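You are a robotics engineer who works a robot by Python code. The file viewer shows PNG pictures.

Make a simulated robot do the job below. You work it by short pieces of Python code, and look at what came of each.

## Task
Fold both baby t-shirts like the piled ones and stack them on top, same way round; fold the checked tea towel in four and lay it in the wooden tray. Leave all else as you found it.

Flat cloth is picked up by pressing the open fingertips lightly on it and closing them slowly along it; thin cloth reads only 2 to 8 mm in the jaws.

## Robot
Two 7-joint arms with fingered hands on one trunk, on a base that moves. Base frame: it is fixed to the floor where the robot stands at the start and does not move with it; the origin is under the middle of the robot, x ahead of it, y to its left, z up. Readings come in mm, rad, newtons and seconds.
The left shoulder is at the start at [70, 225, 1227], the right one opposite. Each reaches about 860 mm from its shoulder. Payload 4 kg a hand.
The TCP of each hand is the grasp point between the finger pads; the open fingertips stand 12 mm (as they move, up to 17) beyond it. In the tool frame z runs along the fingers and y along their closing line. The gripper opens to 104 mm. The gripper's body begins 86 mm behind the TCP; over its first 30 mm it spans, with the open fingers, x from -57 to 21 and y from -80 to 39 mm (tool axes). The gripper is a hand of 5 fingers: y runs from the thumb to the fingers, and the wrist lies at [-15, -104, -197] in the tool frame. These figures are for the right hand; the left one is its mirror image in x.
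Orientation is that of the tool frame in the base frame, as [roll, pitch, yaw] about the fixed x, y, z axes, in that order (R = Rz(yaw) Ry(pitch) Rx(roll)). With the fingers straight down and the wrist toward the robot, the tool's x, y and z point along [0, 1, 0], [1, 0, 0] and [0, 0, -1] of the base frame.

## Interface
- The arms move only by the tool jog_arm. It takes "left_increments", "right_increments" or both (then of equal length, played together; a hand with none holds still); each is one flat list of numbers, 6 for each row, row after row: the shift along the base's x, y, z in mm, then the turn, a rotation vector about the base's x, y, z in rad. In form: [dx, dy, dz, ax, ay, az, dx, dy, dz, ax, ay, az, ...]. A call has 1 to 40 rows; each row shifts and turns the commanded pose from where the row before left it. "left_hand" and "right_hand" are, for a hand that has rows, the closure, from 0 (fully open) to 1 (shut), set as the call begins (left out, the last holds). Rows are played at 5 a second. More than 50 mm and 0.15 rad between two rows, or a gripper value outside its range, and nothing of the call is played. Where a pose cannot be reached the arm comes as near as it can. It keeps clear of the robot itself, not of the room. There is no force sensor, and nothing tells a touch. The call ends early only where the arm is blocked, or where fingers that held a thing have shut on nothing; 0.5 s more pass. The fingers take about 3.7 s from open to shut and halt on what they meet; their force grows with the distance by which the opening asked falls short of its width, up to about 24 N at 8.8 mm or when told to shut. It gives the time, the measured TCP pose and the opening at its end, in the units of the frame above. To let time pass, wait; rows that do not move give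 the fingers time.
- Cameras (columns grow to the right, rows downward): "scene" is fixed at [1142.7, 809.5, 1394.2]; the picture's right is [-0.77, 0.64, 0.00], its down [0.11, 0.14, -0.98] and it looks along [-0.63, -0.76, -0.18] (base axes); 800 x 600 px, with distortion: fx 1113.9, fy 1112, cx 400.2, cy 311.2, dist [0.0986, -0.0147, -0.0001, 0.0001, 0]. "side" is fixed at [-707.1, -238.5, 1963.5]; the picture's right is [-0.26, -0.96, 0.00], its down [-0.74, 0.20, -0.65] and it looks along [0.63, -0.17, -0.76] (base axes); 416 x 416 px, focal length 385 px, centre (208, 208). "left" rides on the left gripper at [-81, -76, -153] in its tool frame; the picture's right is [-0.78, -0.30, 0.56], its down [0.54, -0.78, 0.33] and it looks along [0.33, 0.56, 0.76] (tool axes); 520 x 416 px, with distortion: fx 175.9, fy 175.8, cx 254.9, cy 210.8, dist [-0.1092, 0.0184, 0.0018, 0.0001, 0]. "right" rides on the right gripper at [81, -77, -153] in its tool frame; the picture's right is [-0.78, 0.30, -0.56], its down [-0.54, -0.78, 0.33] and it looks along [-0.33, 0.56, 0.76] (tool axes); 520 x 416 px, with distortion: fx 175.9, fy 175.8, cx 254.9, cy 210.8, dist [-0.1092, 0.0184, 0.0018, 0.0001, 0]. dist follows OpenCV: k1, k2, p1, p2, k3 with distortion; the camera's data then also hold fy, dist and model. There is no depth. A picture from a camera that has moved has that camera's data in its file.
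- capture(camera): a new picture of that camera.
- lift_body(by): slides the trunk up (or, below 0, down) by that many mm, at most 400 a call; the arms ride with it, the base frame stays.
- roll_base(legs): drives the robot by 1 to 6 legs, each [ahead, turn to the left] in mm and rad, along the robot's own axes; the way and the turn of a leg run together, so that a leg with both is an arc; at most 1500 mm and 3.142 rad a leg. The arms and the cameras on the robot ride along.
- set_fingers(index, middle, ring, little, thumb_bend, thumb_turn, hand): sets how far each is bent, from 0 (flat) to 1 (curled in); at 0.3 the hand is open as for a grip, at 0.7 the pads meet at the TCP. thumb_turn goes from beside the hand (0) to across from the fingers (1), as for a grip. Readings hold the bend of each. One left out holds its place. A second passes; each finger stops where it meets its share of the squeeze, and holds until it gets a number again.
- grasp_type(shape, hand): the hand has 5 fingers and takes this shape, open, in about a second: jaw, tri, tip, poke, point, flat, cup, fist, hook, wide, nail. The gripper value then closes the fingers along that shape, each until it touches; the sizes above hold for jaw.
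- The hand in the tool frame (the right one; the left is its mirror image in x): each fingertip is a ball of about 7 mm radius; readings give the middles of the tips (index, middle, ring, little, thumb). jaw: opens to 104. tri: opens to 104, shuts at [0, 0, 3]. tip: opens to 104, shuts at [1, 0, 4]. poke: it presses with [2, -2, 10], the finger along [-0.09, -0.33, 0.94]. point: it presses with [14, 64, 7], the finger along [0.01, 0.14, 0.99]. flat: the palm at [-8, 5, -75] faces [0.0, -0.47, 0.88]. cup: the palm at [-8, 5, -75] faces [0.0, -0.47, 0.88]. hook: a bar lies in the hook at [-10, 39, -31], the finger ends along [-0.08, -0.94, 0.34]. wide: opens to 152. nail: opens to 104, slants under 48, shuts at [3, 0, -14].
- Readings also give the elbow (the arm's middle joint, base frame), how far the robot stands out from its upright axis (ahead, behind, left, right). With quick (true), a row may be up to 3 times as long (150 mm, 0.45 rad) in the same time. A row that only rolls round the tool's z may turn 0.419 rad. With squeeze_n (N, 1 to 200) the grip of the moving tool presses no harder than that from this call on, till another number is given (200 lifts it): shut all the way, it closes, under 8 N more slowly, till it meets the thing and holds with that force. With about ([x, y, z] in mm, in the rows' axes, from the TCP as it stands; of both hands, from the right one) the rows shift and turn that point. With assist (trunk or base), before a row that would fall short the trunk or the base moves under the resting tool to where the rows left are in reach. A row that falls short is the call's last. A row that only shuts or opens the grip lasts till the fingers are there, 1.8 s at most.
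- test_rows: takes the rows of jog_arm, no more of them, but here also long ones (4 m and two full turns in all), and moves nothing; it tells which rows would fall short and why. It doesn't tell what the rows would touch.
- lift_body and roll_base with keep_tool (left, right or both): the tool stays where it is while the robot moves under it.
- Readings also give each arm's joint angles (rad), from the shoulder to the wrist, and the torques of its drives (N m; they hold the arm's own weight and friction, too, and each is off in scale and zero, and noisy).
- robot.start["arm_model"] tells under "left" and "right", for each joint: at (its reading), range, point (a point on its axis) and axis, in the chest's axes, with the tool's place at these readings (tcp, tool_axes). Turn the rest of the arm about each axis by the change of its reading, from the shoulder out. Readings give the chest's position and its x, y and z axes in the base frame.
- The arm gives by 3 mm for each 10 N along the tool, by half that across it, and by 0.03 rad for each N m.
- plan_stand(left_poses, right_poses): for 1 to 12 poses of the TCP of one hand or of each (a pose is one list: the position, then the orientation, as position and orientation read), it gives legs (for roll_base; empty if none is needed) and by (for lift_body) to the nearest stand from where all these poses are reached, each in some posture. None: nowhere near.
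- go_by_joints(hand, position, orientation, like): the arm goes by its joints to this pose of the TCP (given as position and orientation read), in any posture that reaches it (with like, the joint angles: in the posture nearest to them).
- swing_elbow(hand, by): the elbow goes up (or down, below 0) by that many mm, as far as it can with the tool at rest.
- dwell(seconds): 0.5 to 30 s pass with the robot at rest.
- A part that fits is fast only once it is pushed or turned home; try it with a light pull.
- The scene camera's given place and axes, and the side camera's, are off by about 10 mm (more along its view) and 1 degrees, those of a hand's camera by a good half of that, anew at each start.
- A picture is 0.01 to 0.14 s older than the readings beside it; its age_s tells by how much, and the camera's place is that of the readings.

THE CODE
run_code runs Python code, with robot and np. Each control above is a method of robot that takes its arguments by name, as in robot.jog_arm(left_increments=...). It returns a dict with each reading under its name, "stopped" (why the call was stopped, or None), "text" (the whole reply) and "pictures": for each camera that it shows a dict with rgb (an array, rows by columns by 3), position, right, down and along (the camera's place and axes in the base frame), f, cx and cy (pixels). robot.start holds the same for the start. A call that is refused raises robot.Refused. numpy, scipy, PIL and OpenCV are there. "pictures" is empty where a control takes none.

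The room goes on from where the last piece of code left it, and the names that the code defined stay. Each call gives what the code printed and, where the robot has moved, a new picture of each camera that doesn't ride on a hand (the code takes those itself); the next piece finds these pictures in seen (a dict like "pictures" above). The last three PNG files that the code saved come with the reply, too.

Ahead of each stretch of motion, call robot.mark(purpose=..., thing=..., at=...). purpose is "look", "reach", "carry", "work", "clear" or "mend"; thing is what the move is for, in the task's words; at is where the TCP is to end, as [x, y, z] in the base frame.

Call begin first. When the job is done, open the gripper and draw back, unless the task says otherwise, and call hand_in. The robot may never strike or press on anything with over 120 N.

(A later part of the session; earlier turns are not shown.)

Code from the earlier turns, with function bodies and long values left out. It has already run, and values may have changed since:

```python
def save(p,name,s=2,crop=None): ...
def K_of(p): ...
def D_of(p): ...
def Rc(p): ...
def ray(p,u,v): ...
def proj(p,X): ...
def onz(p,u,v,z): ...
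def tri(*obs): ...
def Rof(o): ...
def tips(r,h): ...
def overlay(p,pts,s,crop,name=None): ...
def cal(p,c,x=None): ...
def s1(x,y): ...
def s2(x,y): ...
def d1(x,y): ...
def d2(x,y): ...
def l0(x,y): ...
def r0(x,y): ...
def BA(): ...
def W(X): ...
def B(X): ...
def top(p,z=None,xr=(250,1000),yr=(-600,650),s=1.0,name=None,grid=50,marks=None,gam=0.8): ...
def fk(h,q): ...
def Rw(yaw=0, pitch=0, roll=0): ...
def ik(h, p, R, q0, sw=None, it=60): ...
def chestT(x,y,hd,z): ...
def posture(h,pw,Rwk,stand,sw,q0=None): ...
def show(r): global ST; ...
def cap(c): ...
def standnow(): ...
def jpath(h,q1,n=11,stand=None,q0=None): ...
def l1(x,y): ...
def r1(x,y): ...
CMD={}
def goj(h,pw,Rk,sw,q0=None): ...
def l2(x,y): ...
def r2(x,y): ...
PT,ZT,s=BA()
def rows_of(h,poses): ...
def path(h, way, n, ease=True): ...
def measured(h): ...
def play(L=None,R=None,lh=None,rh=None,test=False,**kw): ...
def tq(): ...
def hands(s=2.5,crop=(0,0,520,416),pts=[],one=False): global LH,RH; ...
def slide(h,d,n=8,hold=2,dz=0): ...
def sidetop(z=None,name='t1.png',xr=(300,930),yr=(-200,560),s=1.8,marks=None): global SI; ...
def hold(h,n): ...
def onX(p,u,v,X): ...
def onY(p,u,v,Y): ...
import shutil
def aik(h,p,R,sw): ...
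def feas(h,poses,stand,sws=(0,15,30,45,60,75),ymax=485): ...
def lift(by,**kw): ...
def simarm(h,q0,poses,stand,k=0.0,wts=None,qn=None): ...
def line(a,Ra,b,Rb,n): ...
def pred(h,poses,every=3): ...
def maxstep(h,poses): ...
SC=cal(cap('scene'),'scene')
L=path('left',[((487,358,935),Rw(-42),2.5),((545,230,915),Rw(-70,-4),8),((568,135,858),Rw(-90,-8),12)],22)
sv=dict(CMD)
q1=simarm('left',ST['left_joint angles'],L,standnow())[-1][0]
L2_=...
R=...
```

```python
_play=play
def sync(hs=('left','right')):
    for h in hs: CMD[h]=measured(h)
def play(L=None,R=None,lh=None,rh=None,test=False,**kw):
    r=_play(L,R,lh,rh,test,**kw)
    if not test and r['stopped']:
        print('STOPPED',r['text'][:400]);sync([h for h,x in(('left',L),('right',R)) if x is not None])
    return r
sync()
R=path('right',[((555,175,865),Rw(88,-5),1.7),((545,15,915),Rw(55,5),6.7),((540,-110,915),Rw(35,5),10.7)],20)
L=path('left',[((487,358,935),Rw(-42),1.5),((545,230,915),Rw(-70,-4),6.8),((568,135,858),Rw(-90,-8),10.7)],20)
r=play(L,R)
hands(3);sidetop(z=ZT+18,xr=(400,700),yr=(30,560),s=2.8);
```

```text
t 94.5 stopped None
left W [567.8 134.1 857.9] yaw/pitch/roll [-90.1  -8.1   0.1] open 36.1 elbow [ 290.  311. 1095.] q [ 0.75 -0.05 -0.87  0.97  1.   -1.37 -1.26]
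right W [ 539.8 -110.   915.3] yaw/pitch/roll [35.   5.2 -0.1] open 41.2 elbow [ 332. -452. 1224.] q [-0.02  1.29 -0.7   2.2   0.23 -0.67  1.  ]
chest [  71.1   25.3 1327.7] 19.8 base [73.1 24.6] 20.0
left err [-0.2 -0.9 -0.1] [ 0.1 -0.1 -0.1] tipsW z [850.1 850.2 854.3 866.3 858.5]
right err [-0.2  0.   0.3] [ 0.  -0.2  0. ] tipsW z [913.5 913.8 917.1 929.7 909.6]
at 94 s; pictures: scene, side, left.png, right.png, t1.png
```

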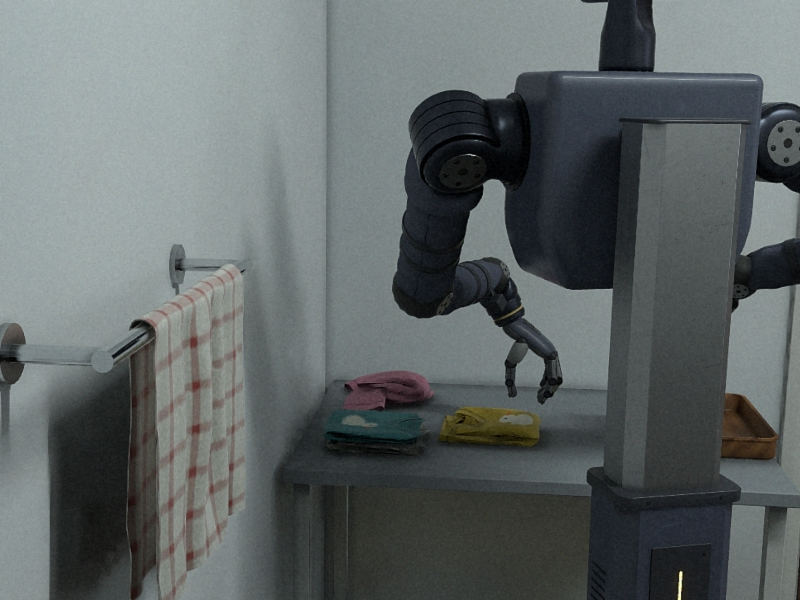

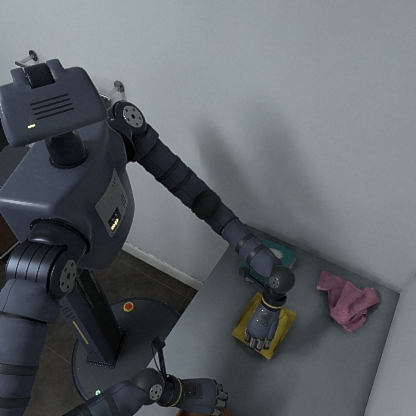

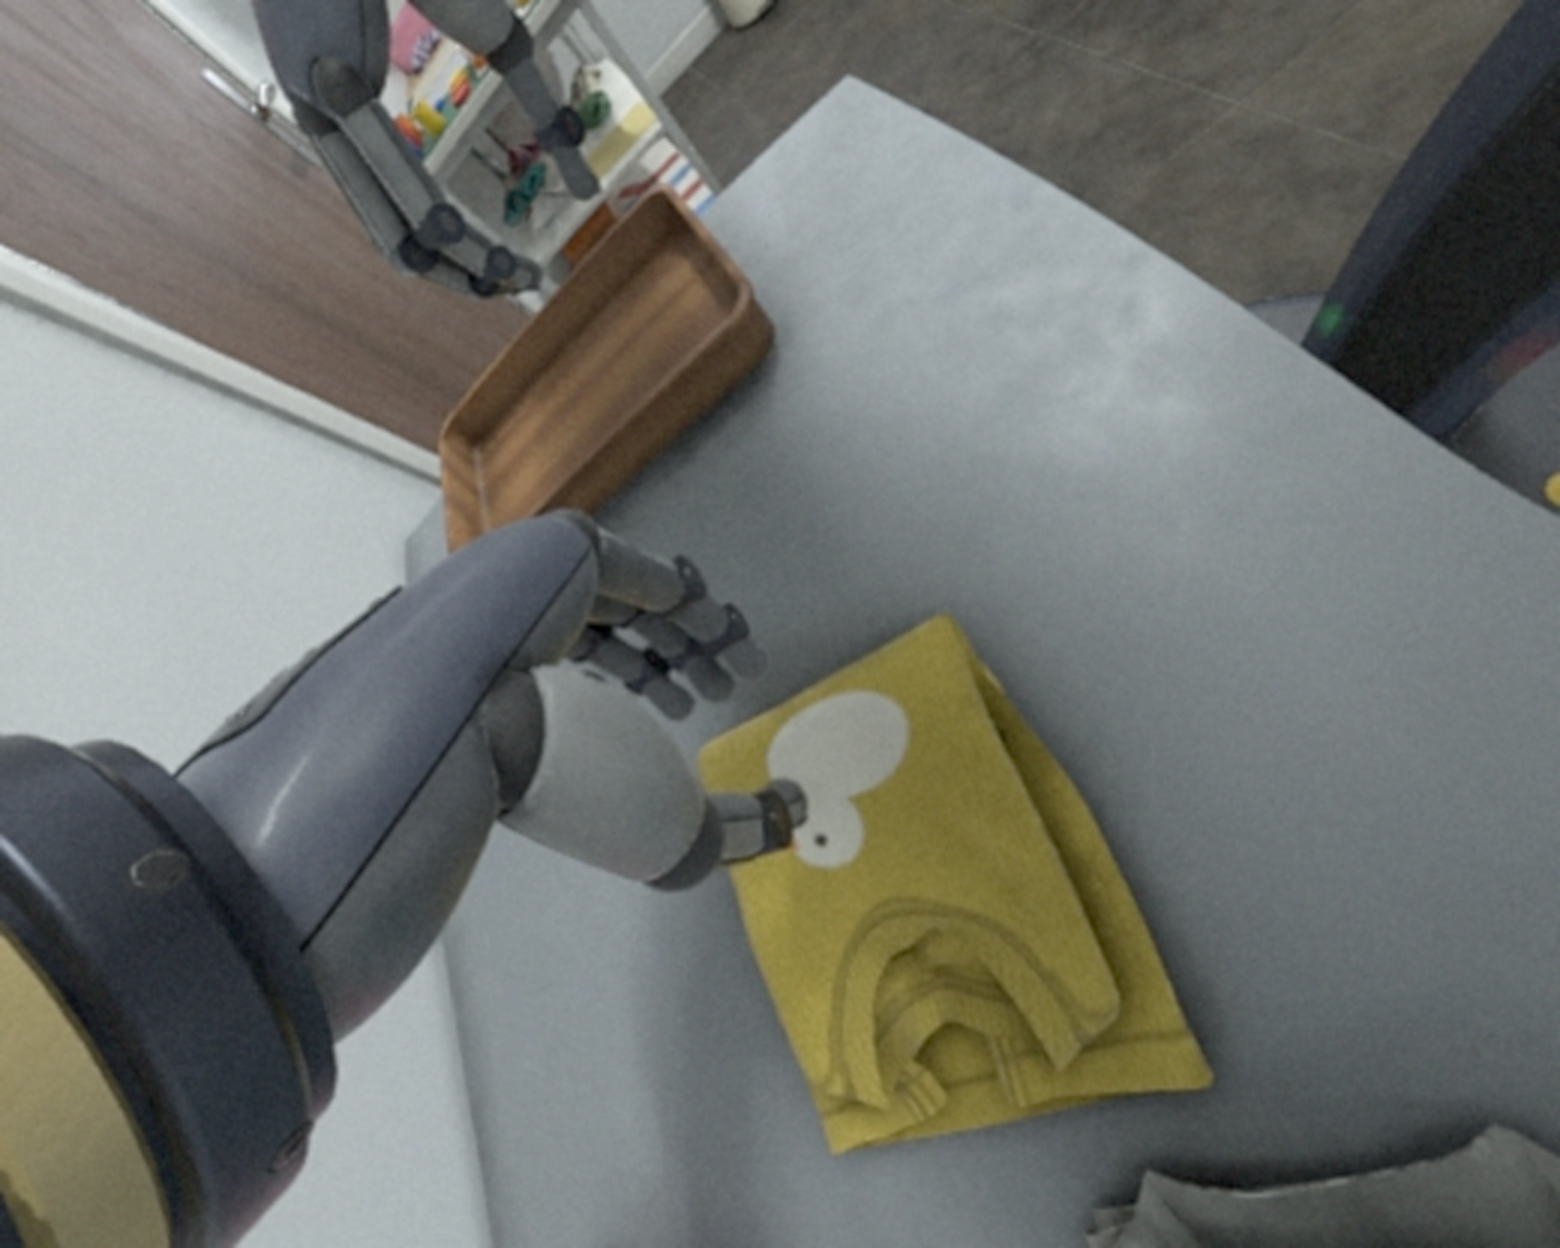

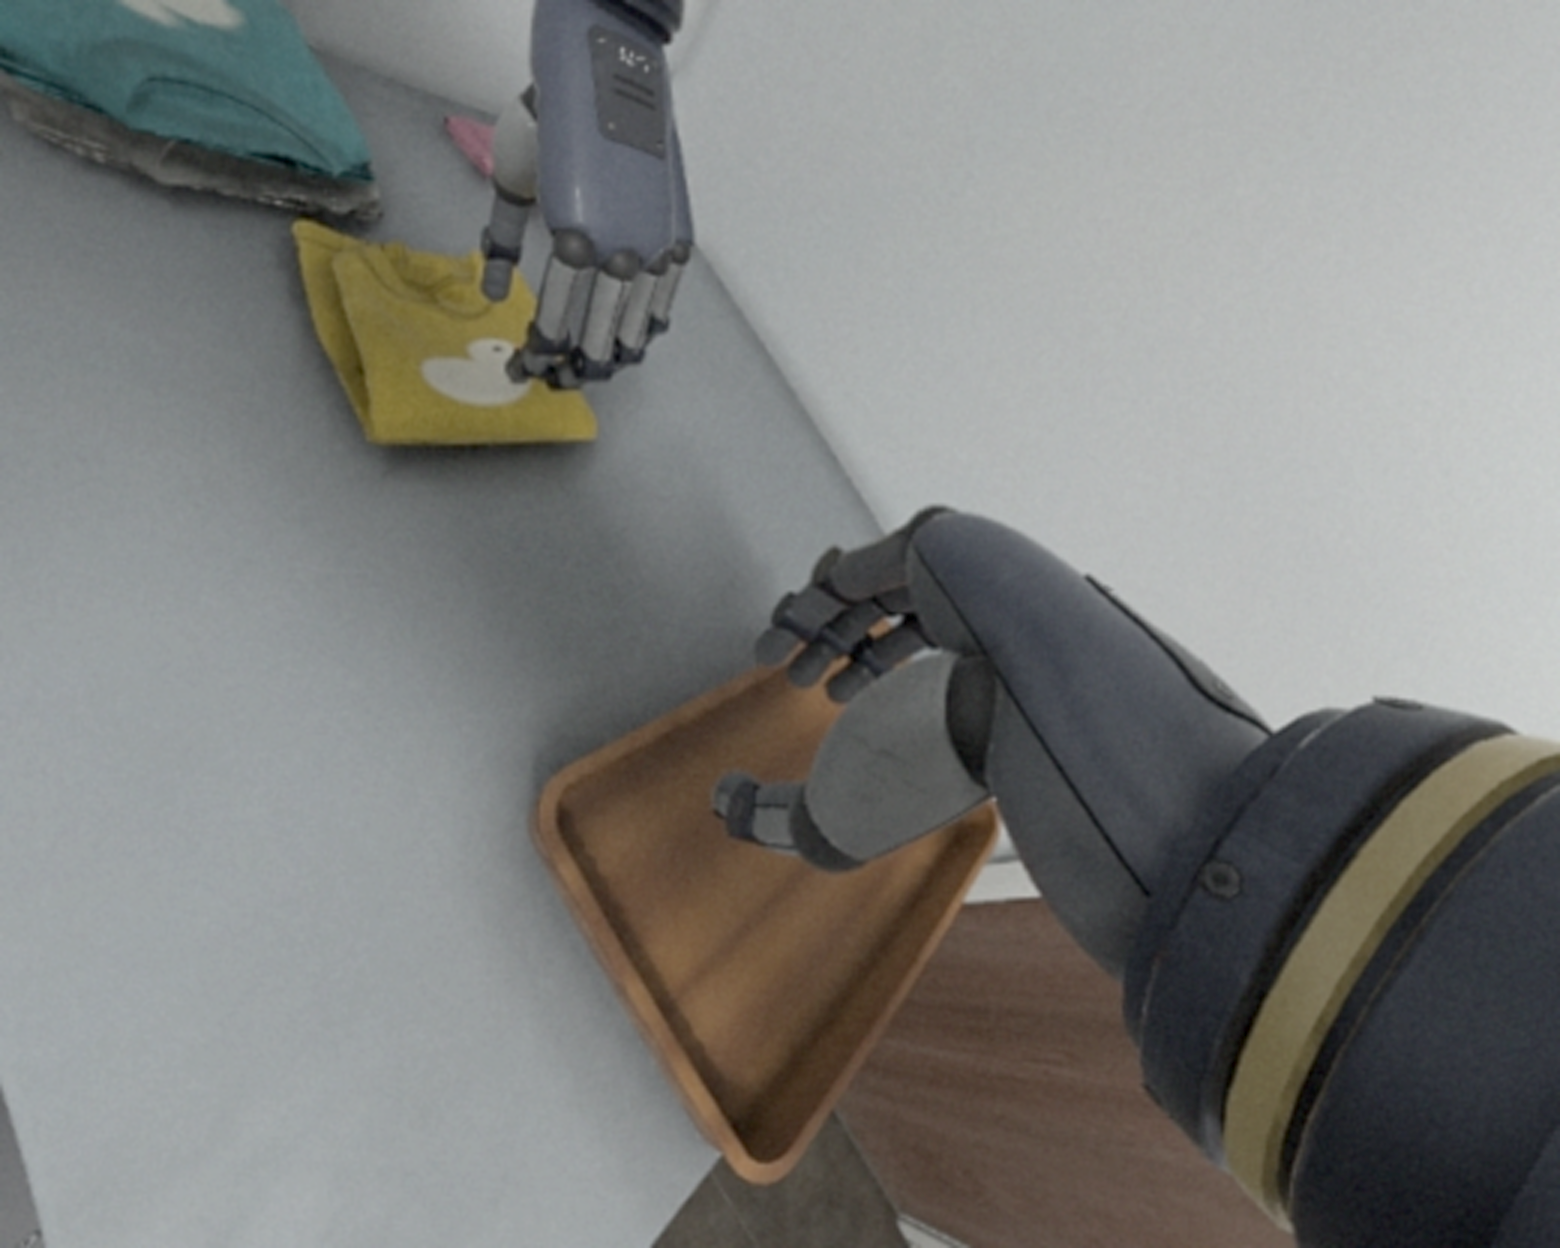

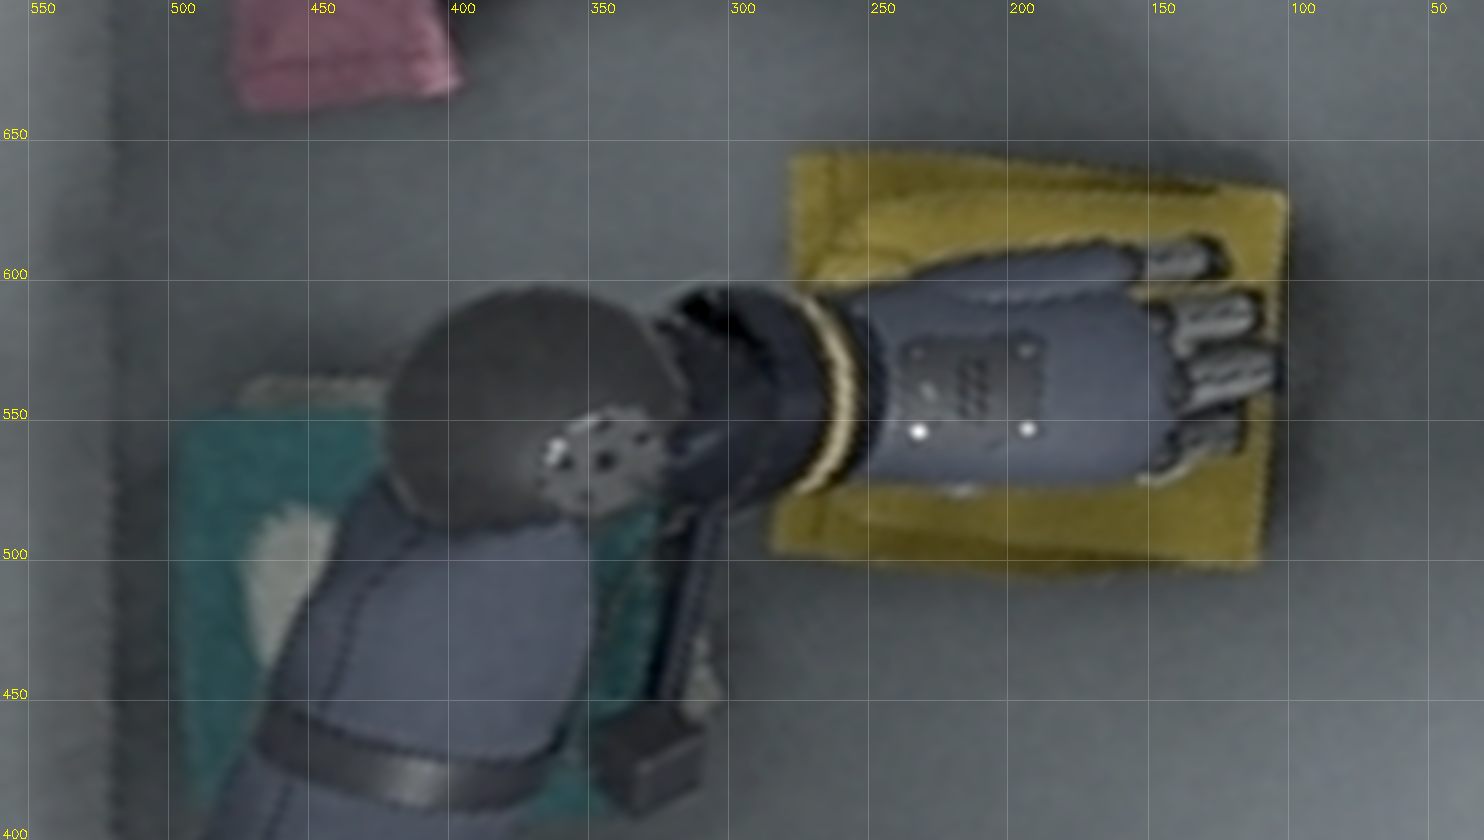

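```python
L=path('left',[((562,121,825),Rw(-93,-6),2),((561,120,794.5),Rw(-93,-6),4.5)],7)
r=play(L,None);tq()
robot.mark(purpose='carry',thing='yellow baby t-shirt',at=B([487,452,848]).tolist())
r=play(slide('left',-14,6,3,dz=1),None,1);print(r['left_fingertips'])
hands(4,(150,140,350,340),one=True);shutil.copy('hands.png','hands0.png')
L=path('left',[((562,138,820),Rw(-93,-4),1),((563,152,865),Rw(-93,0),2.5)],7)
r=play(L,None)
hands(3);SC=cal(cap('scene'),'scene');overlay(SC,[],7,(420,330,620,470),'scene1.png');
import os;os.utime('hands0.png')
```

```text
t 96.3 stopped None
left W [561.4 119.5 795.9] yaw/pitch/roll [-92.8  -6.2   0.2] open 36.3 elbow [ 306.  302. 1111.] q [ 0.82 -0.08 -1.16  0.69  1.31 -1.13 -1.43]
right W [ 539.6 -110.3  915.1] yaw/pitch/roll [35.1  5.2 -0.1] open 41.2 elbow [ 332. -452. 1224.] q [-0.02  1.29 -0.7   2.2   0.23 -0.67  1.  ]
chest [  70.6   25.4 1327.8] 19.8 base [73.1 24.6] 20.0
left err [ 0.4 -0.5  1.4] [ 0.2 -0.2  0.2] tipsW z [788.9 789.  793.2 805.3 795.6]
right err [-0.4 -0.3  0.1] [ 0.  -0.2  0.1] tipsW z [913.3 913.6 916.9 929.5 909.4]
tq [13.28, -4.08, 3.02, 4.98, 0.29, 0.21, -0.04] [5.25, 10.12, 5.58, 3.87, -0.34, 0.34, -0.04]
t 98.7 stopped None
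left W [562.3 133.  797.9] yaw/pitch/roll [-92.8  -6.2   0.3] open 0.0 elbow [ 313.  320. 1122.] q [ 0.88 -0.03 -1.32  0.71  1.48 -1.08 -1.43]
right W [ 539.7 -110.3  915.3] yaw/pitch/roll [35.1  5.2 -0.1] open 41.2 elbow [ 332. -452. 1224.] q [-0.02  1.29 -0.7   2.2   0.23 -0.67  1.  ]
chest [  70.7   25.3 1327.7] 19.9 base [73.1 24.6] 20.0
left err [ 0.6 -0.9  2.4] [ 0.2 -0.3  0.2] tipsW z [792.4 793.  797.5 810.3 795.8]
right err [-0.3 -0.3  0.3] [ 0.  -0.2  0.1] tipsW z [913.5 913.8 917.1 929.7 909.6]
[[-5.5, 5.6, 4.9], [9.4, 4.6, 4.5], [27.3, 0.7, 0.5], [43.1, 2.6, -12.5], [0.4, -11.9, 3.4]]
t 101.3 stopped None
left W [562.8 152.1 866. ] yaw/pitch/roll [-92.9   0.    0.2] open 0.0 elbow [ 304.  375. 1136.] q [ 0.94  0.13 -1.27  0.97  1.58 -1.16 -1.36]
right W [ 539.9 -110.1  915.2] yaw/pitch/roll [35.1  5.2 -0.1] open 41.2 elbow [ 332. -452. 1224.] q [-0.02  1.29 -0.7   2.2   0.23 -0.67  1.  ]
chest [  71.1   25.6 1327.3] 19.8 base [73.1 24.6] 20.0
left err [-0.2  0.1  1. ] [-0.  -0.2  0.1] tipsW z [860.  862.2 864.7 878.7 862.6]
right err [-0.1 -0.1  0.2] [ 0.  -0.2  0.1] tipsW z [913.4 913.7 917.  929.6 909.5]
at 103 s; pictures: scene, side, right.png, hands0.png, scene1.png
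```

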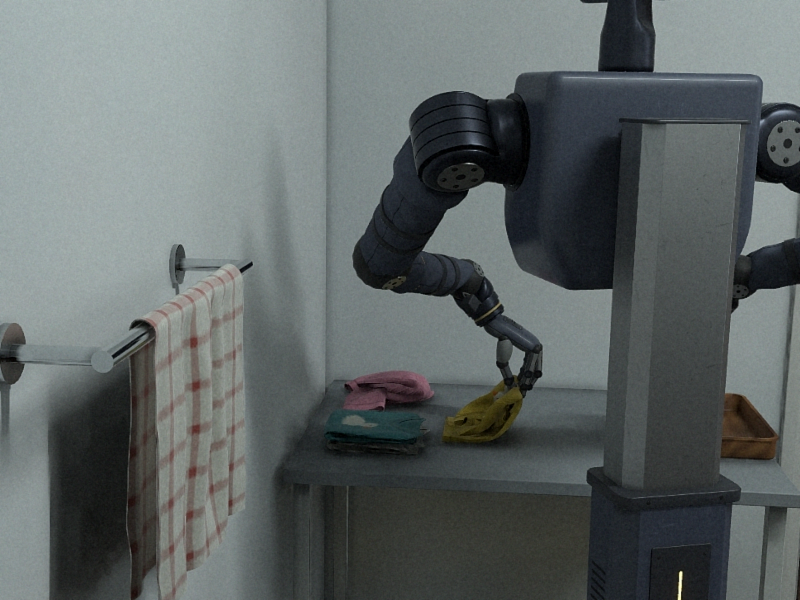

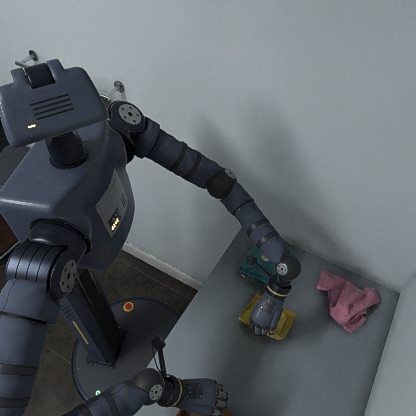

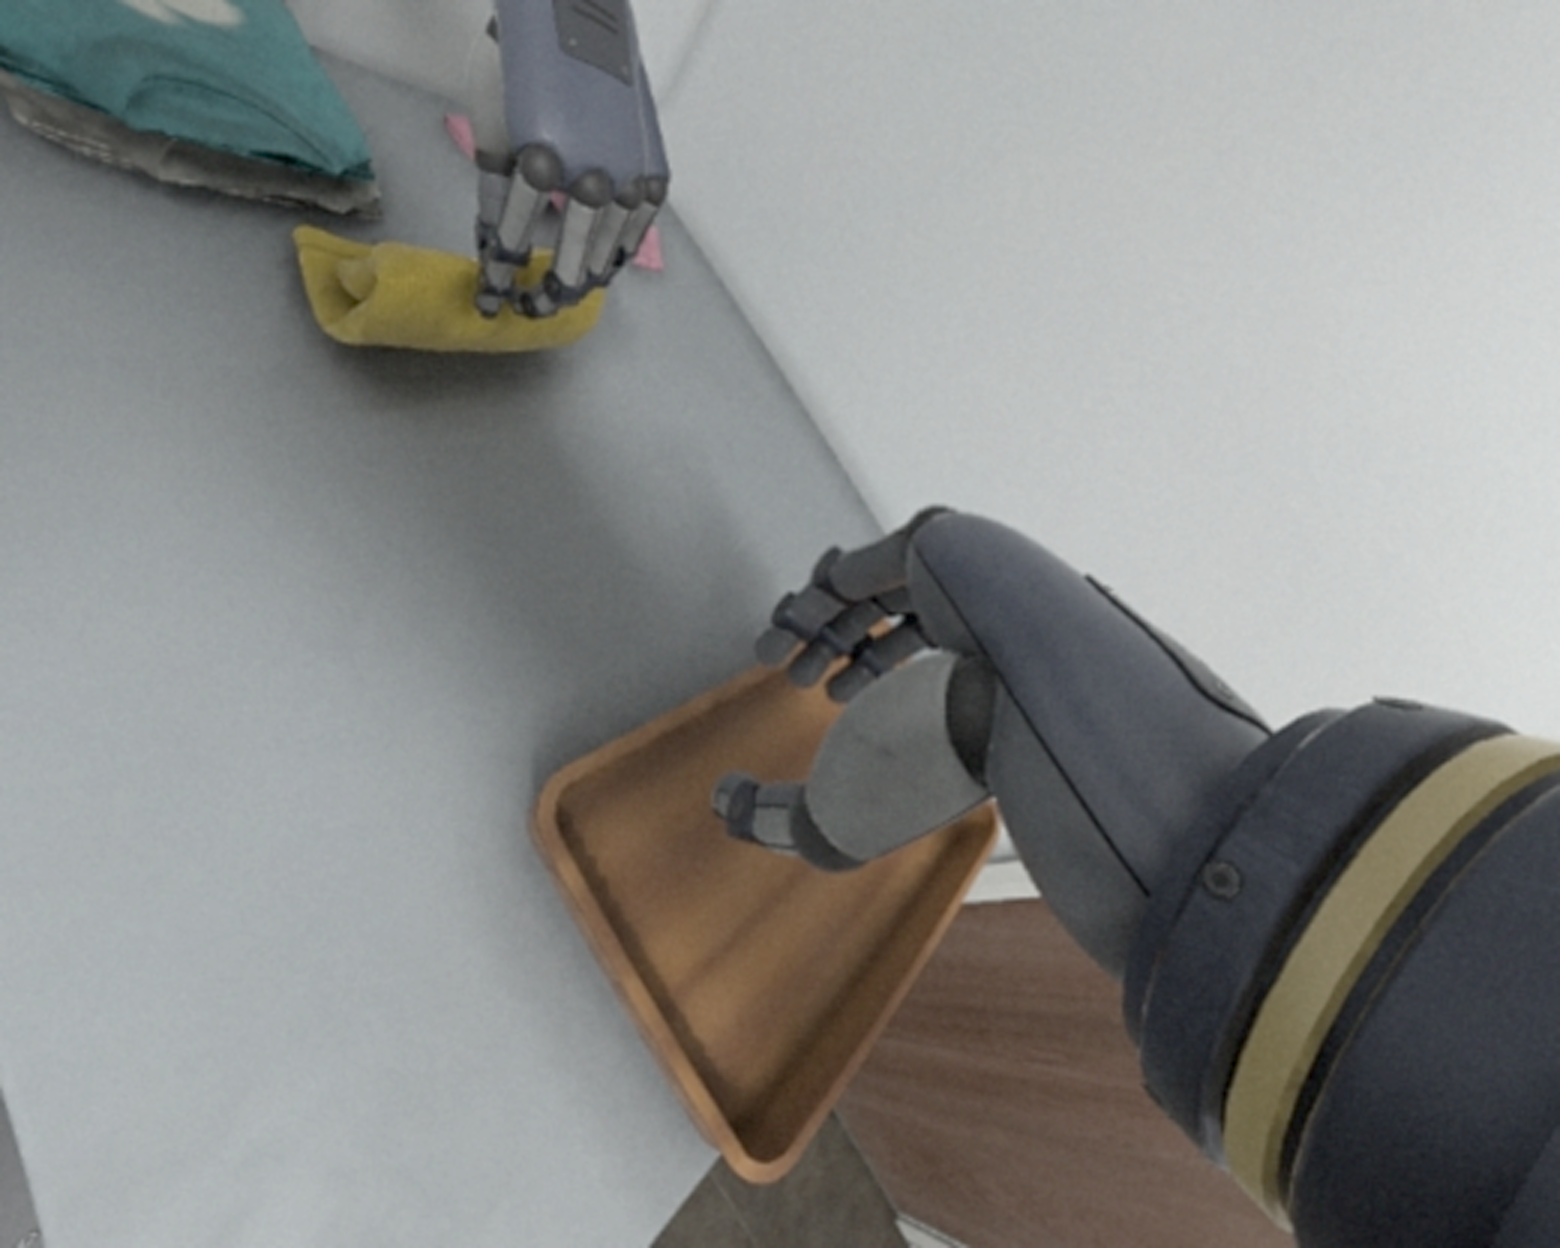

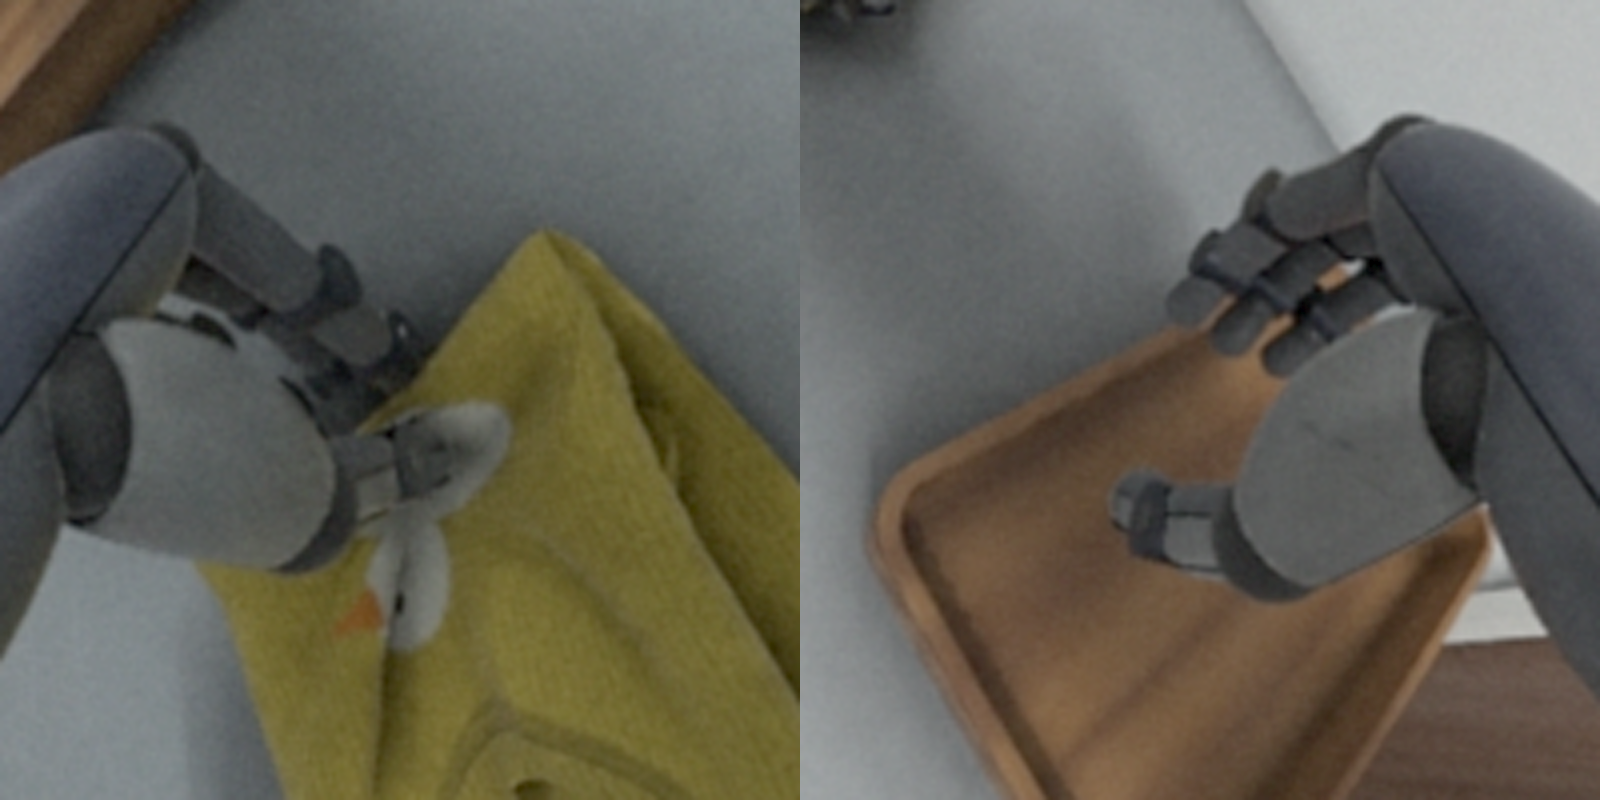

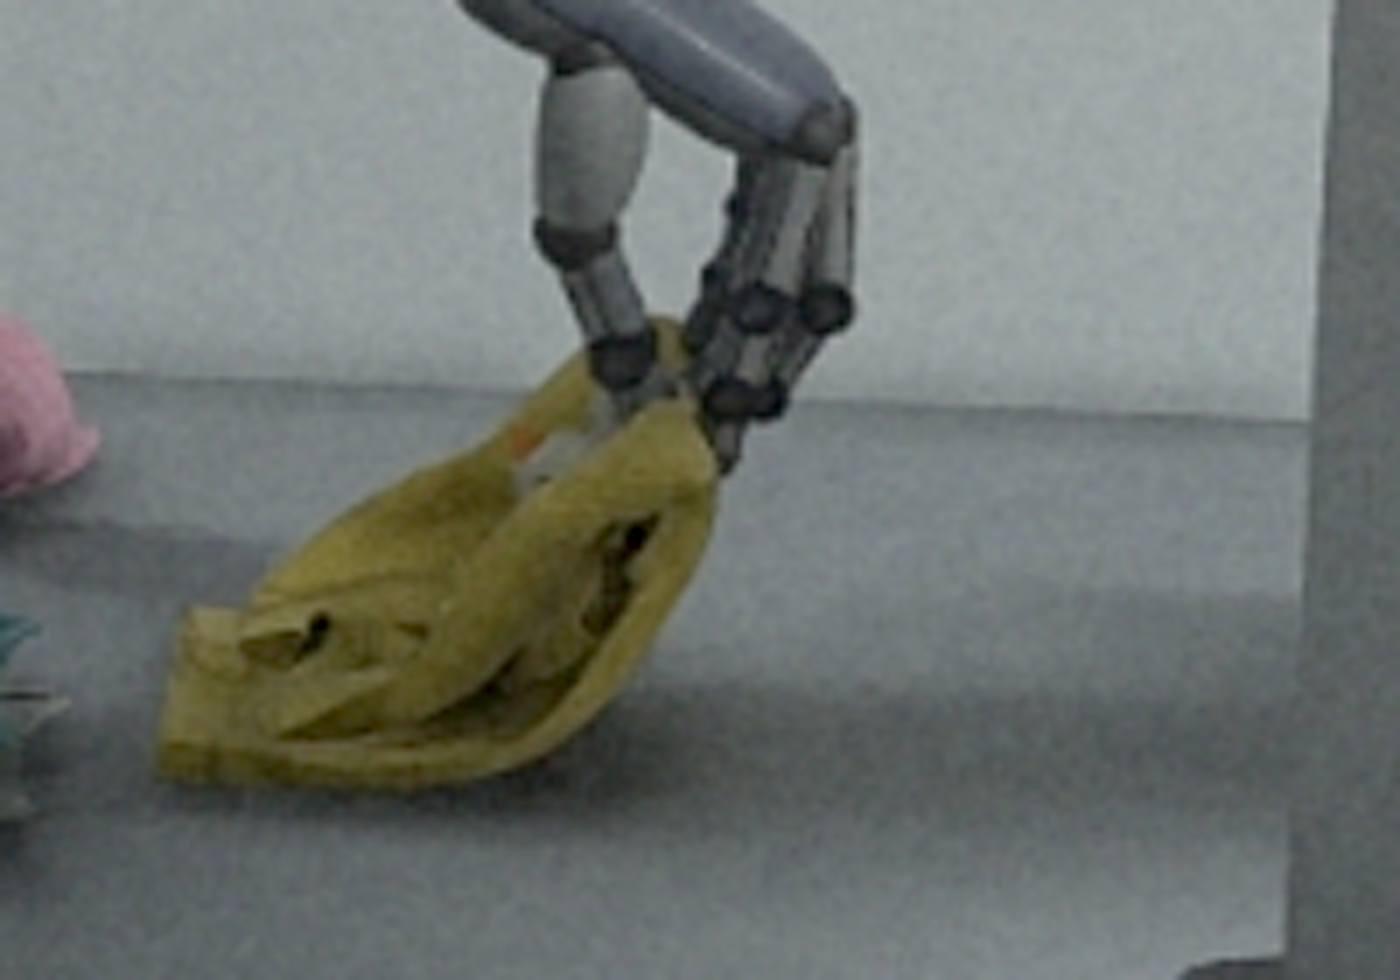

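```python
L=path('left',[((562,185,940),Rw(-90,3),3.5),((553,205,990),Rw(-70,8),7),((520,235,1005),Rw(0,15),15),((492,262,1000),Rw(87,22),25)],32)
print(maxstep('left',L));pred('left',L,2);play(L,None,test=True);
```

```text
(np.float64(15.3), np.float64(0.15))
    left 1 [563. 162. 887.] E [ 302.  390. 1143.] [ 0.95  0.18 -1.26  1.03  1.6  -1.19 -1.32]
    left 3 [563. 174. 913.] E [ 298.  407. 1150.] [ 0.98  0.23 -1.23  1.11  1.62 -1.21 -1.28]
    left 5 [562. 185. 940.] E [ 293.  423. 1158.] [ 1.    0.28 -1.21  1.18  1.65 -1.24 -1.24]
    left 7 [559. 195. 968.] E [ 273.  451. 1161.] [ 0.98  0.38 -1.17  1.34  1.63 -1.16 -1.05]
    left 9 [554. 204. 989.] E [ 250.  475. 1161.] [ 0.96  0.48 -1.14  1.5   1.58 -1.06 -0.84]
    left 11 [547. 212. 995.] E [ 220.  498. 1160.] [ 0.91  0.59 -1.15  1.7   1.36 -0.89 -0.45]
    left 13 [ 539.  220. 1000.] E [ 193.  508. 1152.] [ 0.84  0.66 -1.14  1.88  0.96 -0.84  0.05]
    left 15 [ 530.  227. 1003.] E [ 172.  499. 1127.] [ 0.71  0.65 -1.07  2.02  0.55 -0.97  0.49]
    left 17 [ 522.  233. 1005.] E [ 161.  476. 1097.] [ 0.59  0.58 -1.02  2.11  0.22 -1.19  0.79]
    left 19 [ 516.  239. 1005.] E [ 165.  442. 1071.] [ 0.52  0.47 -1.02  2.14 -0.06 -1.45  0.99]
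    left 21 [ 510.  245. 1005.] E [ 178.  404. 1053.] [ 0.49  0.34 -1.04  2.09 -0.28 -1.69  1.12]
    left 23 [ 505.  250. 1004.] E [ 192.  369. 1044.] [ 0.49  0.22 -1.06  2.01 -0.45 -1.89  1.23]
    left 25 [ 500.  254. 1004.] E [ 207.  338. 1041.] [ 0.49  0.12 -1.05  1.9  -0.58 -2.05  1.32]
    left 27 [ 497.  257. 1003.] E [ 220.  313. 1043.] [ 0.5   0.04 -1.03  1.78 -0.66 -2.17  1.41]
    left 29 [ 494.  260. 1001.] E [ 231.  294. 1046.] [ 0.51 -0.03 -0.99  1.67 -0.72 -2.25  1.49]
    left 31 [ 492.  262. 1000.] E [ 239.  280. 1050.] [ 0.52 -0.08 -0.96  1.58 -0.76 -2.31  1.55]
left hand would fall short: row 29, 30, 31, 32 (row 29: the arm would meet the robot's body; short by 1.0 mm and 0.052 rad; another posture of the arm reaches the last pose; with assist the robot looks for a place from which the rows are in reach)
left fingertips at the last pose, as now bent (base frame): [[-167.0, -541.0, 998.0], [-154.0, -526.0, 998.0], [-147.0, -513.0, 1000.0], [-137.0, -501.0, 1012.0], [-172.0, -525.0, 994.0]]
at 103 s; pictures: scene, side
```

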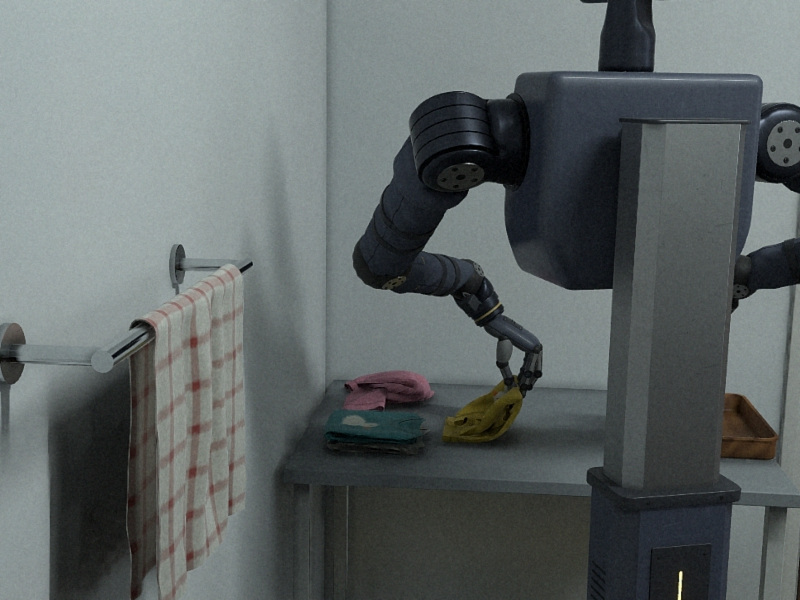

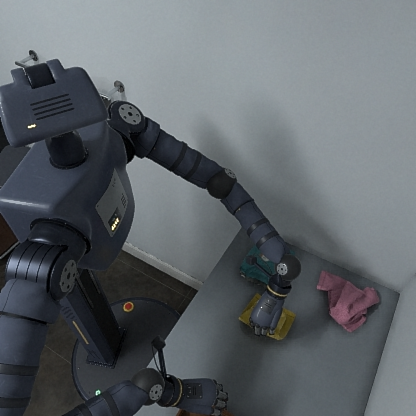

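```python
r=robot.swing_elbow(hand='left',by=-45);show(r)
L=path('left',[((562,185,940),Rw(-90,3),3.5),((553,210,990),Rw(-70,8),7),((520,260,1005),Rw(0,18),16),((490,305,1003),Rw(87,25),27)],34)
print(maxstep('left',L));pred('left',L,2);play(L,None,test=True);
```

```text
t 104.0 stopped None
left W [563.1 150.4 865.4] yaw/pitch/roll [-92.9   0.    0.1] open 0.0 elbow [ 283.  333. 1095.] q [ 0.75  0.02 -0.83  0.96  1.17 -1.39 -1.41]
right W [ 539.8 -110.4  915. ] yaw/pitch/roll [35.   5.2 -0.1] open 41.2 elbow [ 332. -452. 1224.] q [-0.02  1.29 -0.7   2.2   0.23 -0.67  1.  ]
chest [  71.1   25.2 1327.5] 19.8 base [73.1 24.6] 19.9
(np.float64(15.7), np.float64(0.136))
    left 1 [563. 162. 887.] E [ 281.  345. 1097.] [ 0.76  0.06 -0.81  1.03  1.19 -1.43 -1.37]
    left 3 [563. 173. 913.] E [ 279.  358. 1099.] [ 0.76  0.1  -0.78  1.11  1.22 -1.47 -1.32]
    left 5 [562. 185. 940.] E [ 276.  371. 1103.] [ 0.77  0.13 -0.74  1.18  1.25 -1.51 -1.27]
    left 7 [559. 197. 968.] E [ 257.  388. 1095.] [ 0.73  0.2  -0.68  1.34  1.25 -1.49 -1.1 ]
    left 9 [554. 209. 989.] E [ 235.  402. 1085.] [ 0.67  0.26 -0.62  1.49  1.22 -1.43 -0.92]
    left 11 [548. 220. 995.] E [ 200.  410. 1068.] [ 0.56  0.32 -0.56  1.67  1.09 -1.32 -0.69]
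    left 13 [ 541.  231. 1000.] E [ 165.  409. 1052.] [ 0.44  0.35 -0.52  1.84  0.9  -1.23 -0.44]
    left 15 [ 533.  242. 1003.] E [ 134.  395. 1035.] [ 0.32  0.34 -0.48  1.99  0.63 -1.19 -0.17]
    left 17 [ 525.  253. 1005.] E [ 110.  363. 1017.] [ 0.2   0.27 -0.45  2.09  0.32 -1.19  0.05]
    left 19 [ 519.  262. 1005.] E [  93.  318. 1004.] [ 0.1   0.16 -0.44  2.15 -0.02 -1.22  0.24]
    left 21 [ 513.  271. 1005.] E [ 89. 269. 998.] [ 0.04  0.02 -0.47  2.15 -0.38 -1.27  0.4 ]
    left 23 [ 507.  279. 1005.] E [  92.  225. 1001.] [ 0.   -0.1  -0.5   2.1  -0.7  -1.32  0.56]
    left 25 [ 503.  286. 1005.] E [ 103.  193. 1007.] [-0.   -0.21 -0.52  2.02 -0.97 -1.38  0.73]
    left 27 [ 498.  293. 1004.] E [ 119.  171. 1015.] [ 0.02 -0.29 -0.51  1.92 -1.17 -1.47  0.89]
    left 29 [ 495.  298. 1004.] E [ 138.  156. 1024.] [ 0.06 -0.36 -0.49  1.81 -1.31 -1.56  1.02]
    left 31 [ 492.  302. 1003.] E [ 156.  147. 1032.] [ 0.11 -0.41 -0.45  1.72 -1.4  -1.65  1.13]
    left 33 [ 490.  305. 1003.] E [ 171.  142. 1040.] [ 0.16 -0.44 -0.42  1.64 -1.46 -1.72  1.22]
left hand would fall short: row 33, 34 (row 33: the arm would meet the robot's body; short by 2.0 mm and 0.052 rad; another posture of the arm reaches the last pose; with assist the robot looks for a place from which the rows are in reach)
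left fingertips at the last pose, as now bent (base frame): [[-135.0, -571.0, 1002.0], [-122.0, -555.0, 1002.0], [-115.0, -542.0, 1003.0], [-106.0, -529.0, 1015.0], [-140.0, -555.0, 997.0]]
at 104 s; pictures: scene, side
```

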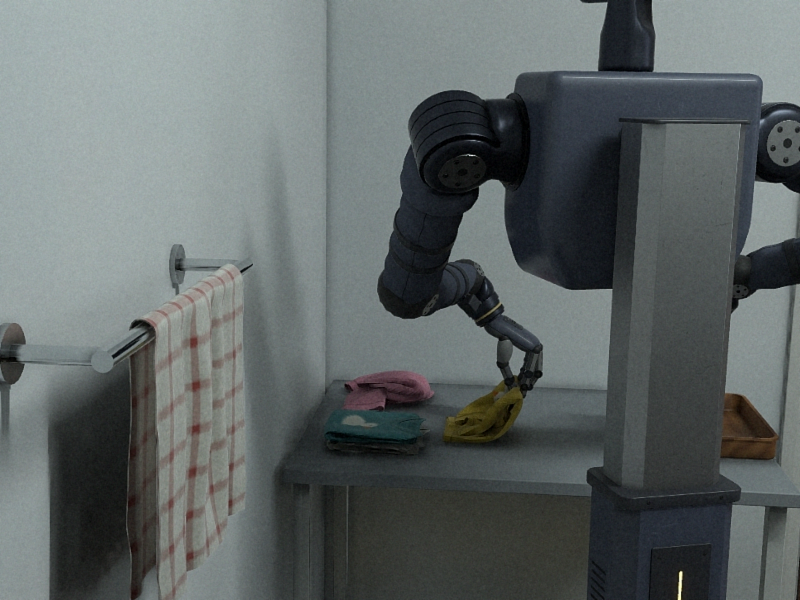

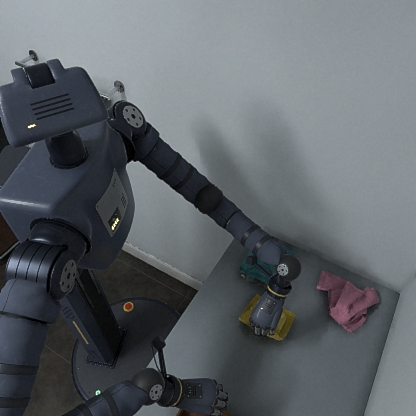

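```python
def short(t): return [l for l in t.split('\n') if 'fingertips' not in l]
for dz,pit in [(60,20),(60,12),(0,15)]:
    L=path('left',[((562,185,945-dz*.6),Rw(-90,3),3),((553,210,992-dz),Rw(-70,8),6),((520,260,1005-dz),Rw(0,15),15),((490,305,1003-dz),Rw(87,pit),26),((487,400,945-dz),Rw(87,pit),29),((487,460,850-dz),Rw(87,8),32)],40,ease=False)
    print(dz,pit,maxstep('left',L),short(robot.test_rows(left_increments=rows_of('left',L))['text']))
```

```text
60 20 (np.float64(36.5), np.float64(0.111)) ['every row is in reach']
60 12 (np.float64(36.5), np.float64(0.11)) ['every row is in reach']
0 15 (np.float64(36.5), np.float64(0.11)) ['every row is in reach']
at 104 s; pictures: scene, side
```

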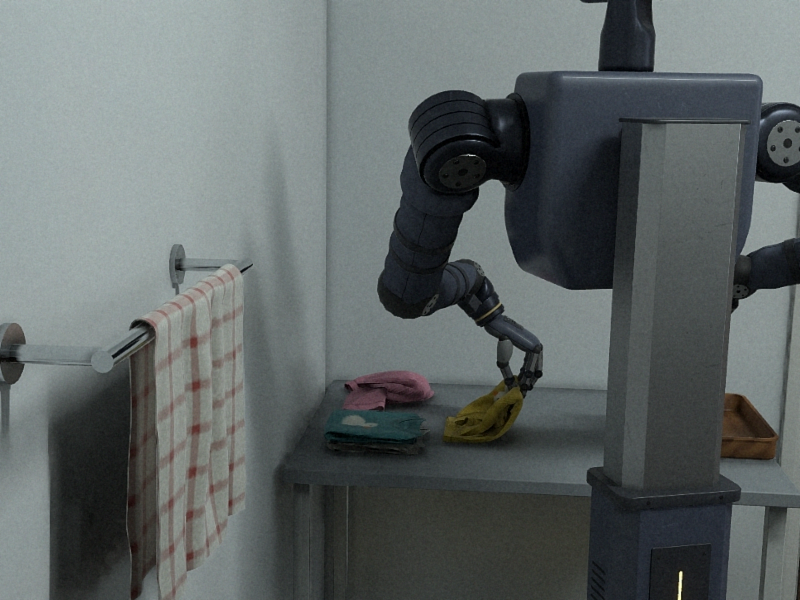

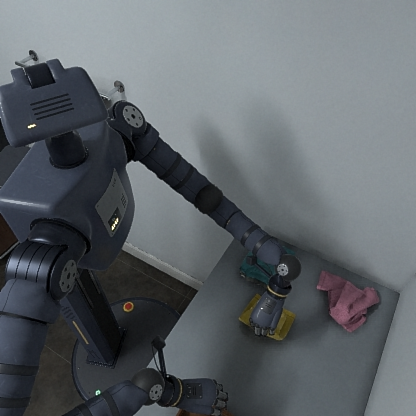

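```python
L=path('left',[((562,185,945),Rw(-90,3),3.6),((553,210,992),Rw(-70,8),6.6),((520,260,1005),Rw(0,15),15),((488,305,1003),Rw(90,14),27)],32)
print(maxstep('left',L));t=robot.test_rows(left_increments=rows_of('left',L))['text'];print(short(t))
if 'every row' in t:
    r=play(L,None)
    hands(3);SC=cal(cap('scene'),'scene');overlay(SC,[],5,(290,270,560,470),'scene1.png');
```

```text
(np.float64(18.1), np.float64(0.154))
['every row is in reach']
Traceback (most recent call last):
  File "code52", line 5, in <module>
    r=play(L,None)
  File "code47", line 6, in play
    r=_play(L,R,lh,rh,test,**kw)
  File "code13", line 48, in play
    r=robot.jog_arm(**a,**kw)
Refused: row 14 steps farther than a row can; nothing moved
at 104 s; pictures: scene, side
```

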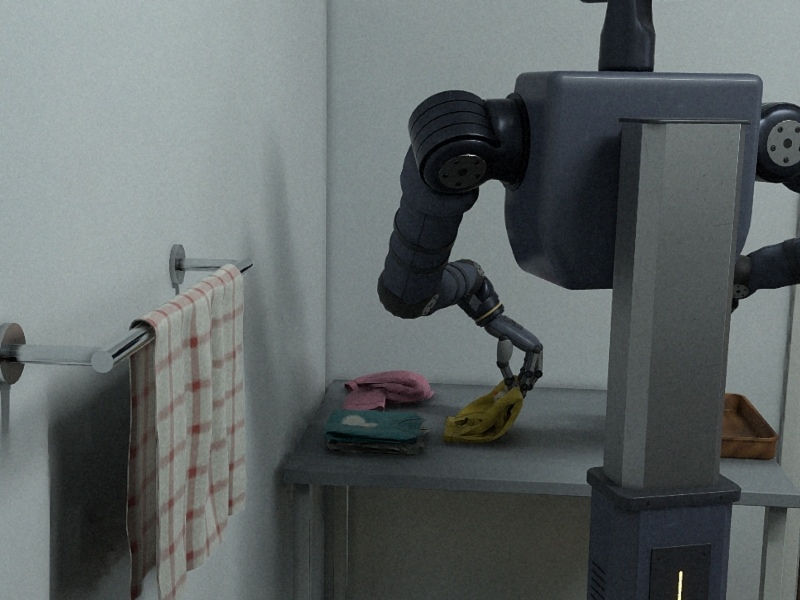

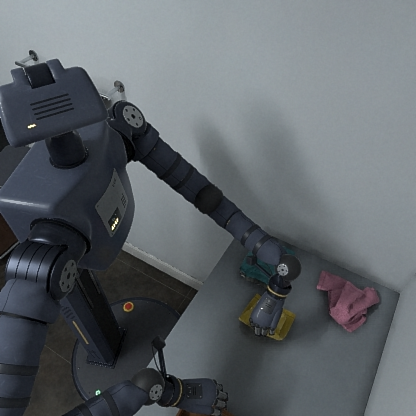

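```python
L=path('left',[((562,185,945),Rw(-90,3),3.6),((553,210,992),Rw(-70,8),6.6),((520,260,1005),Rw(0,15),15),((488,305,1003),Rw(90,14),27)],36)
r=play(L,None)
hands(3);SC=cal(cap('scene'),'scene');overlay(SC,[],5,(290,270,560,470),'scene1.png');
```

```text
t 108.4 stopped stopped in row 12 (left hand): the arm was blocked; the commanded pose is now the measured one
left W [552.7 208.2 991. ] yaw/pitch/roll [-69.8   7.8   0.3] open 0.0 elbow [ 267.  503. 1237.] q [ 1.25  0.56 -1.59  1.52  1.89 -0.77 -0.87]
right W [ 539.9 -110.6  915.2] yaw/pitch/roll [35.1  5.2 -0.1] open 41.2 elbow [ 332. -452. 1225.] q [-0.02  1.29 -0.7   2.2   0.23 -0.67  1.  ]
chest [  71.1   24.9 1327.8] 19.9 base [73.  24.5] 20.0
left err [ 64.7 -96.8 -12. ] [  -1.1    8.7 -159.6] tipsW z [ 986.   987.8  989.7 1004.   986.9]
right err [-0.1 -0.6  0.2] [ 0.  -0.2  0.1] tipsW z [913.4 913.7 917.  929.6 909.5]
!! ['stopped in row 12 (left hand): the arm was blocked; the commanded pose is now the measured one']
STOPPED time: 108.4
left_position: [-248.3, -535.9, 991.0]
left_orientation: [3.005, -0.005, -2.012]
left_opening: 0.0
left_shape: jaw
left_bend: [0.66, 0.71, 0.71, 0.72, 0.69, 1.0]
left_fingertips: [[-5.3, 7.2, 6.0], [13.9, 4.0, 3.9], [28.0, -0.2, 1.4], [43.1, 2.6, -12.5], [2.3, -8.3, 3.0]]
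left_joint angles: [1.255, 0.557, -1.588, 1.52, 1.887, -0.766, -0.869]
left_joint torques: [14.74, 0.31, 8.76, 1.74
at 111 s; pictures: scene, side, left.png, right.png, scene1.png
```

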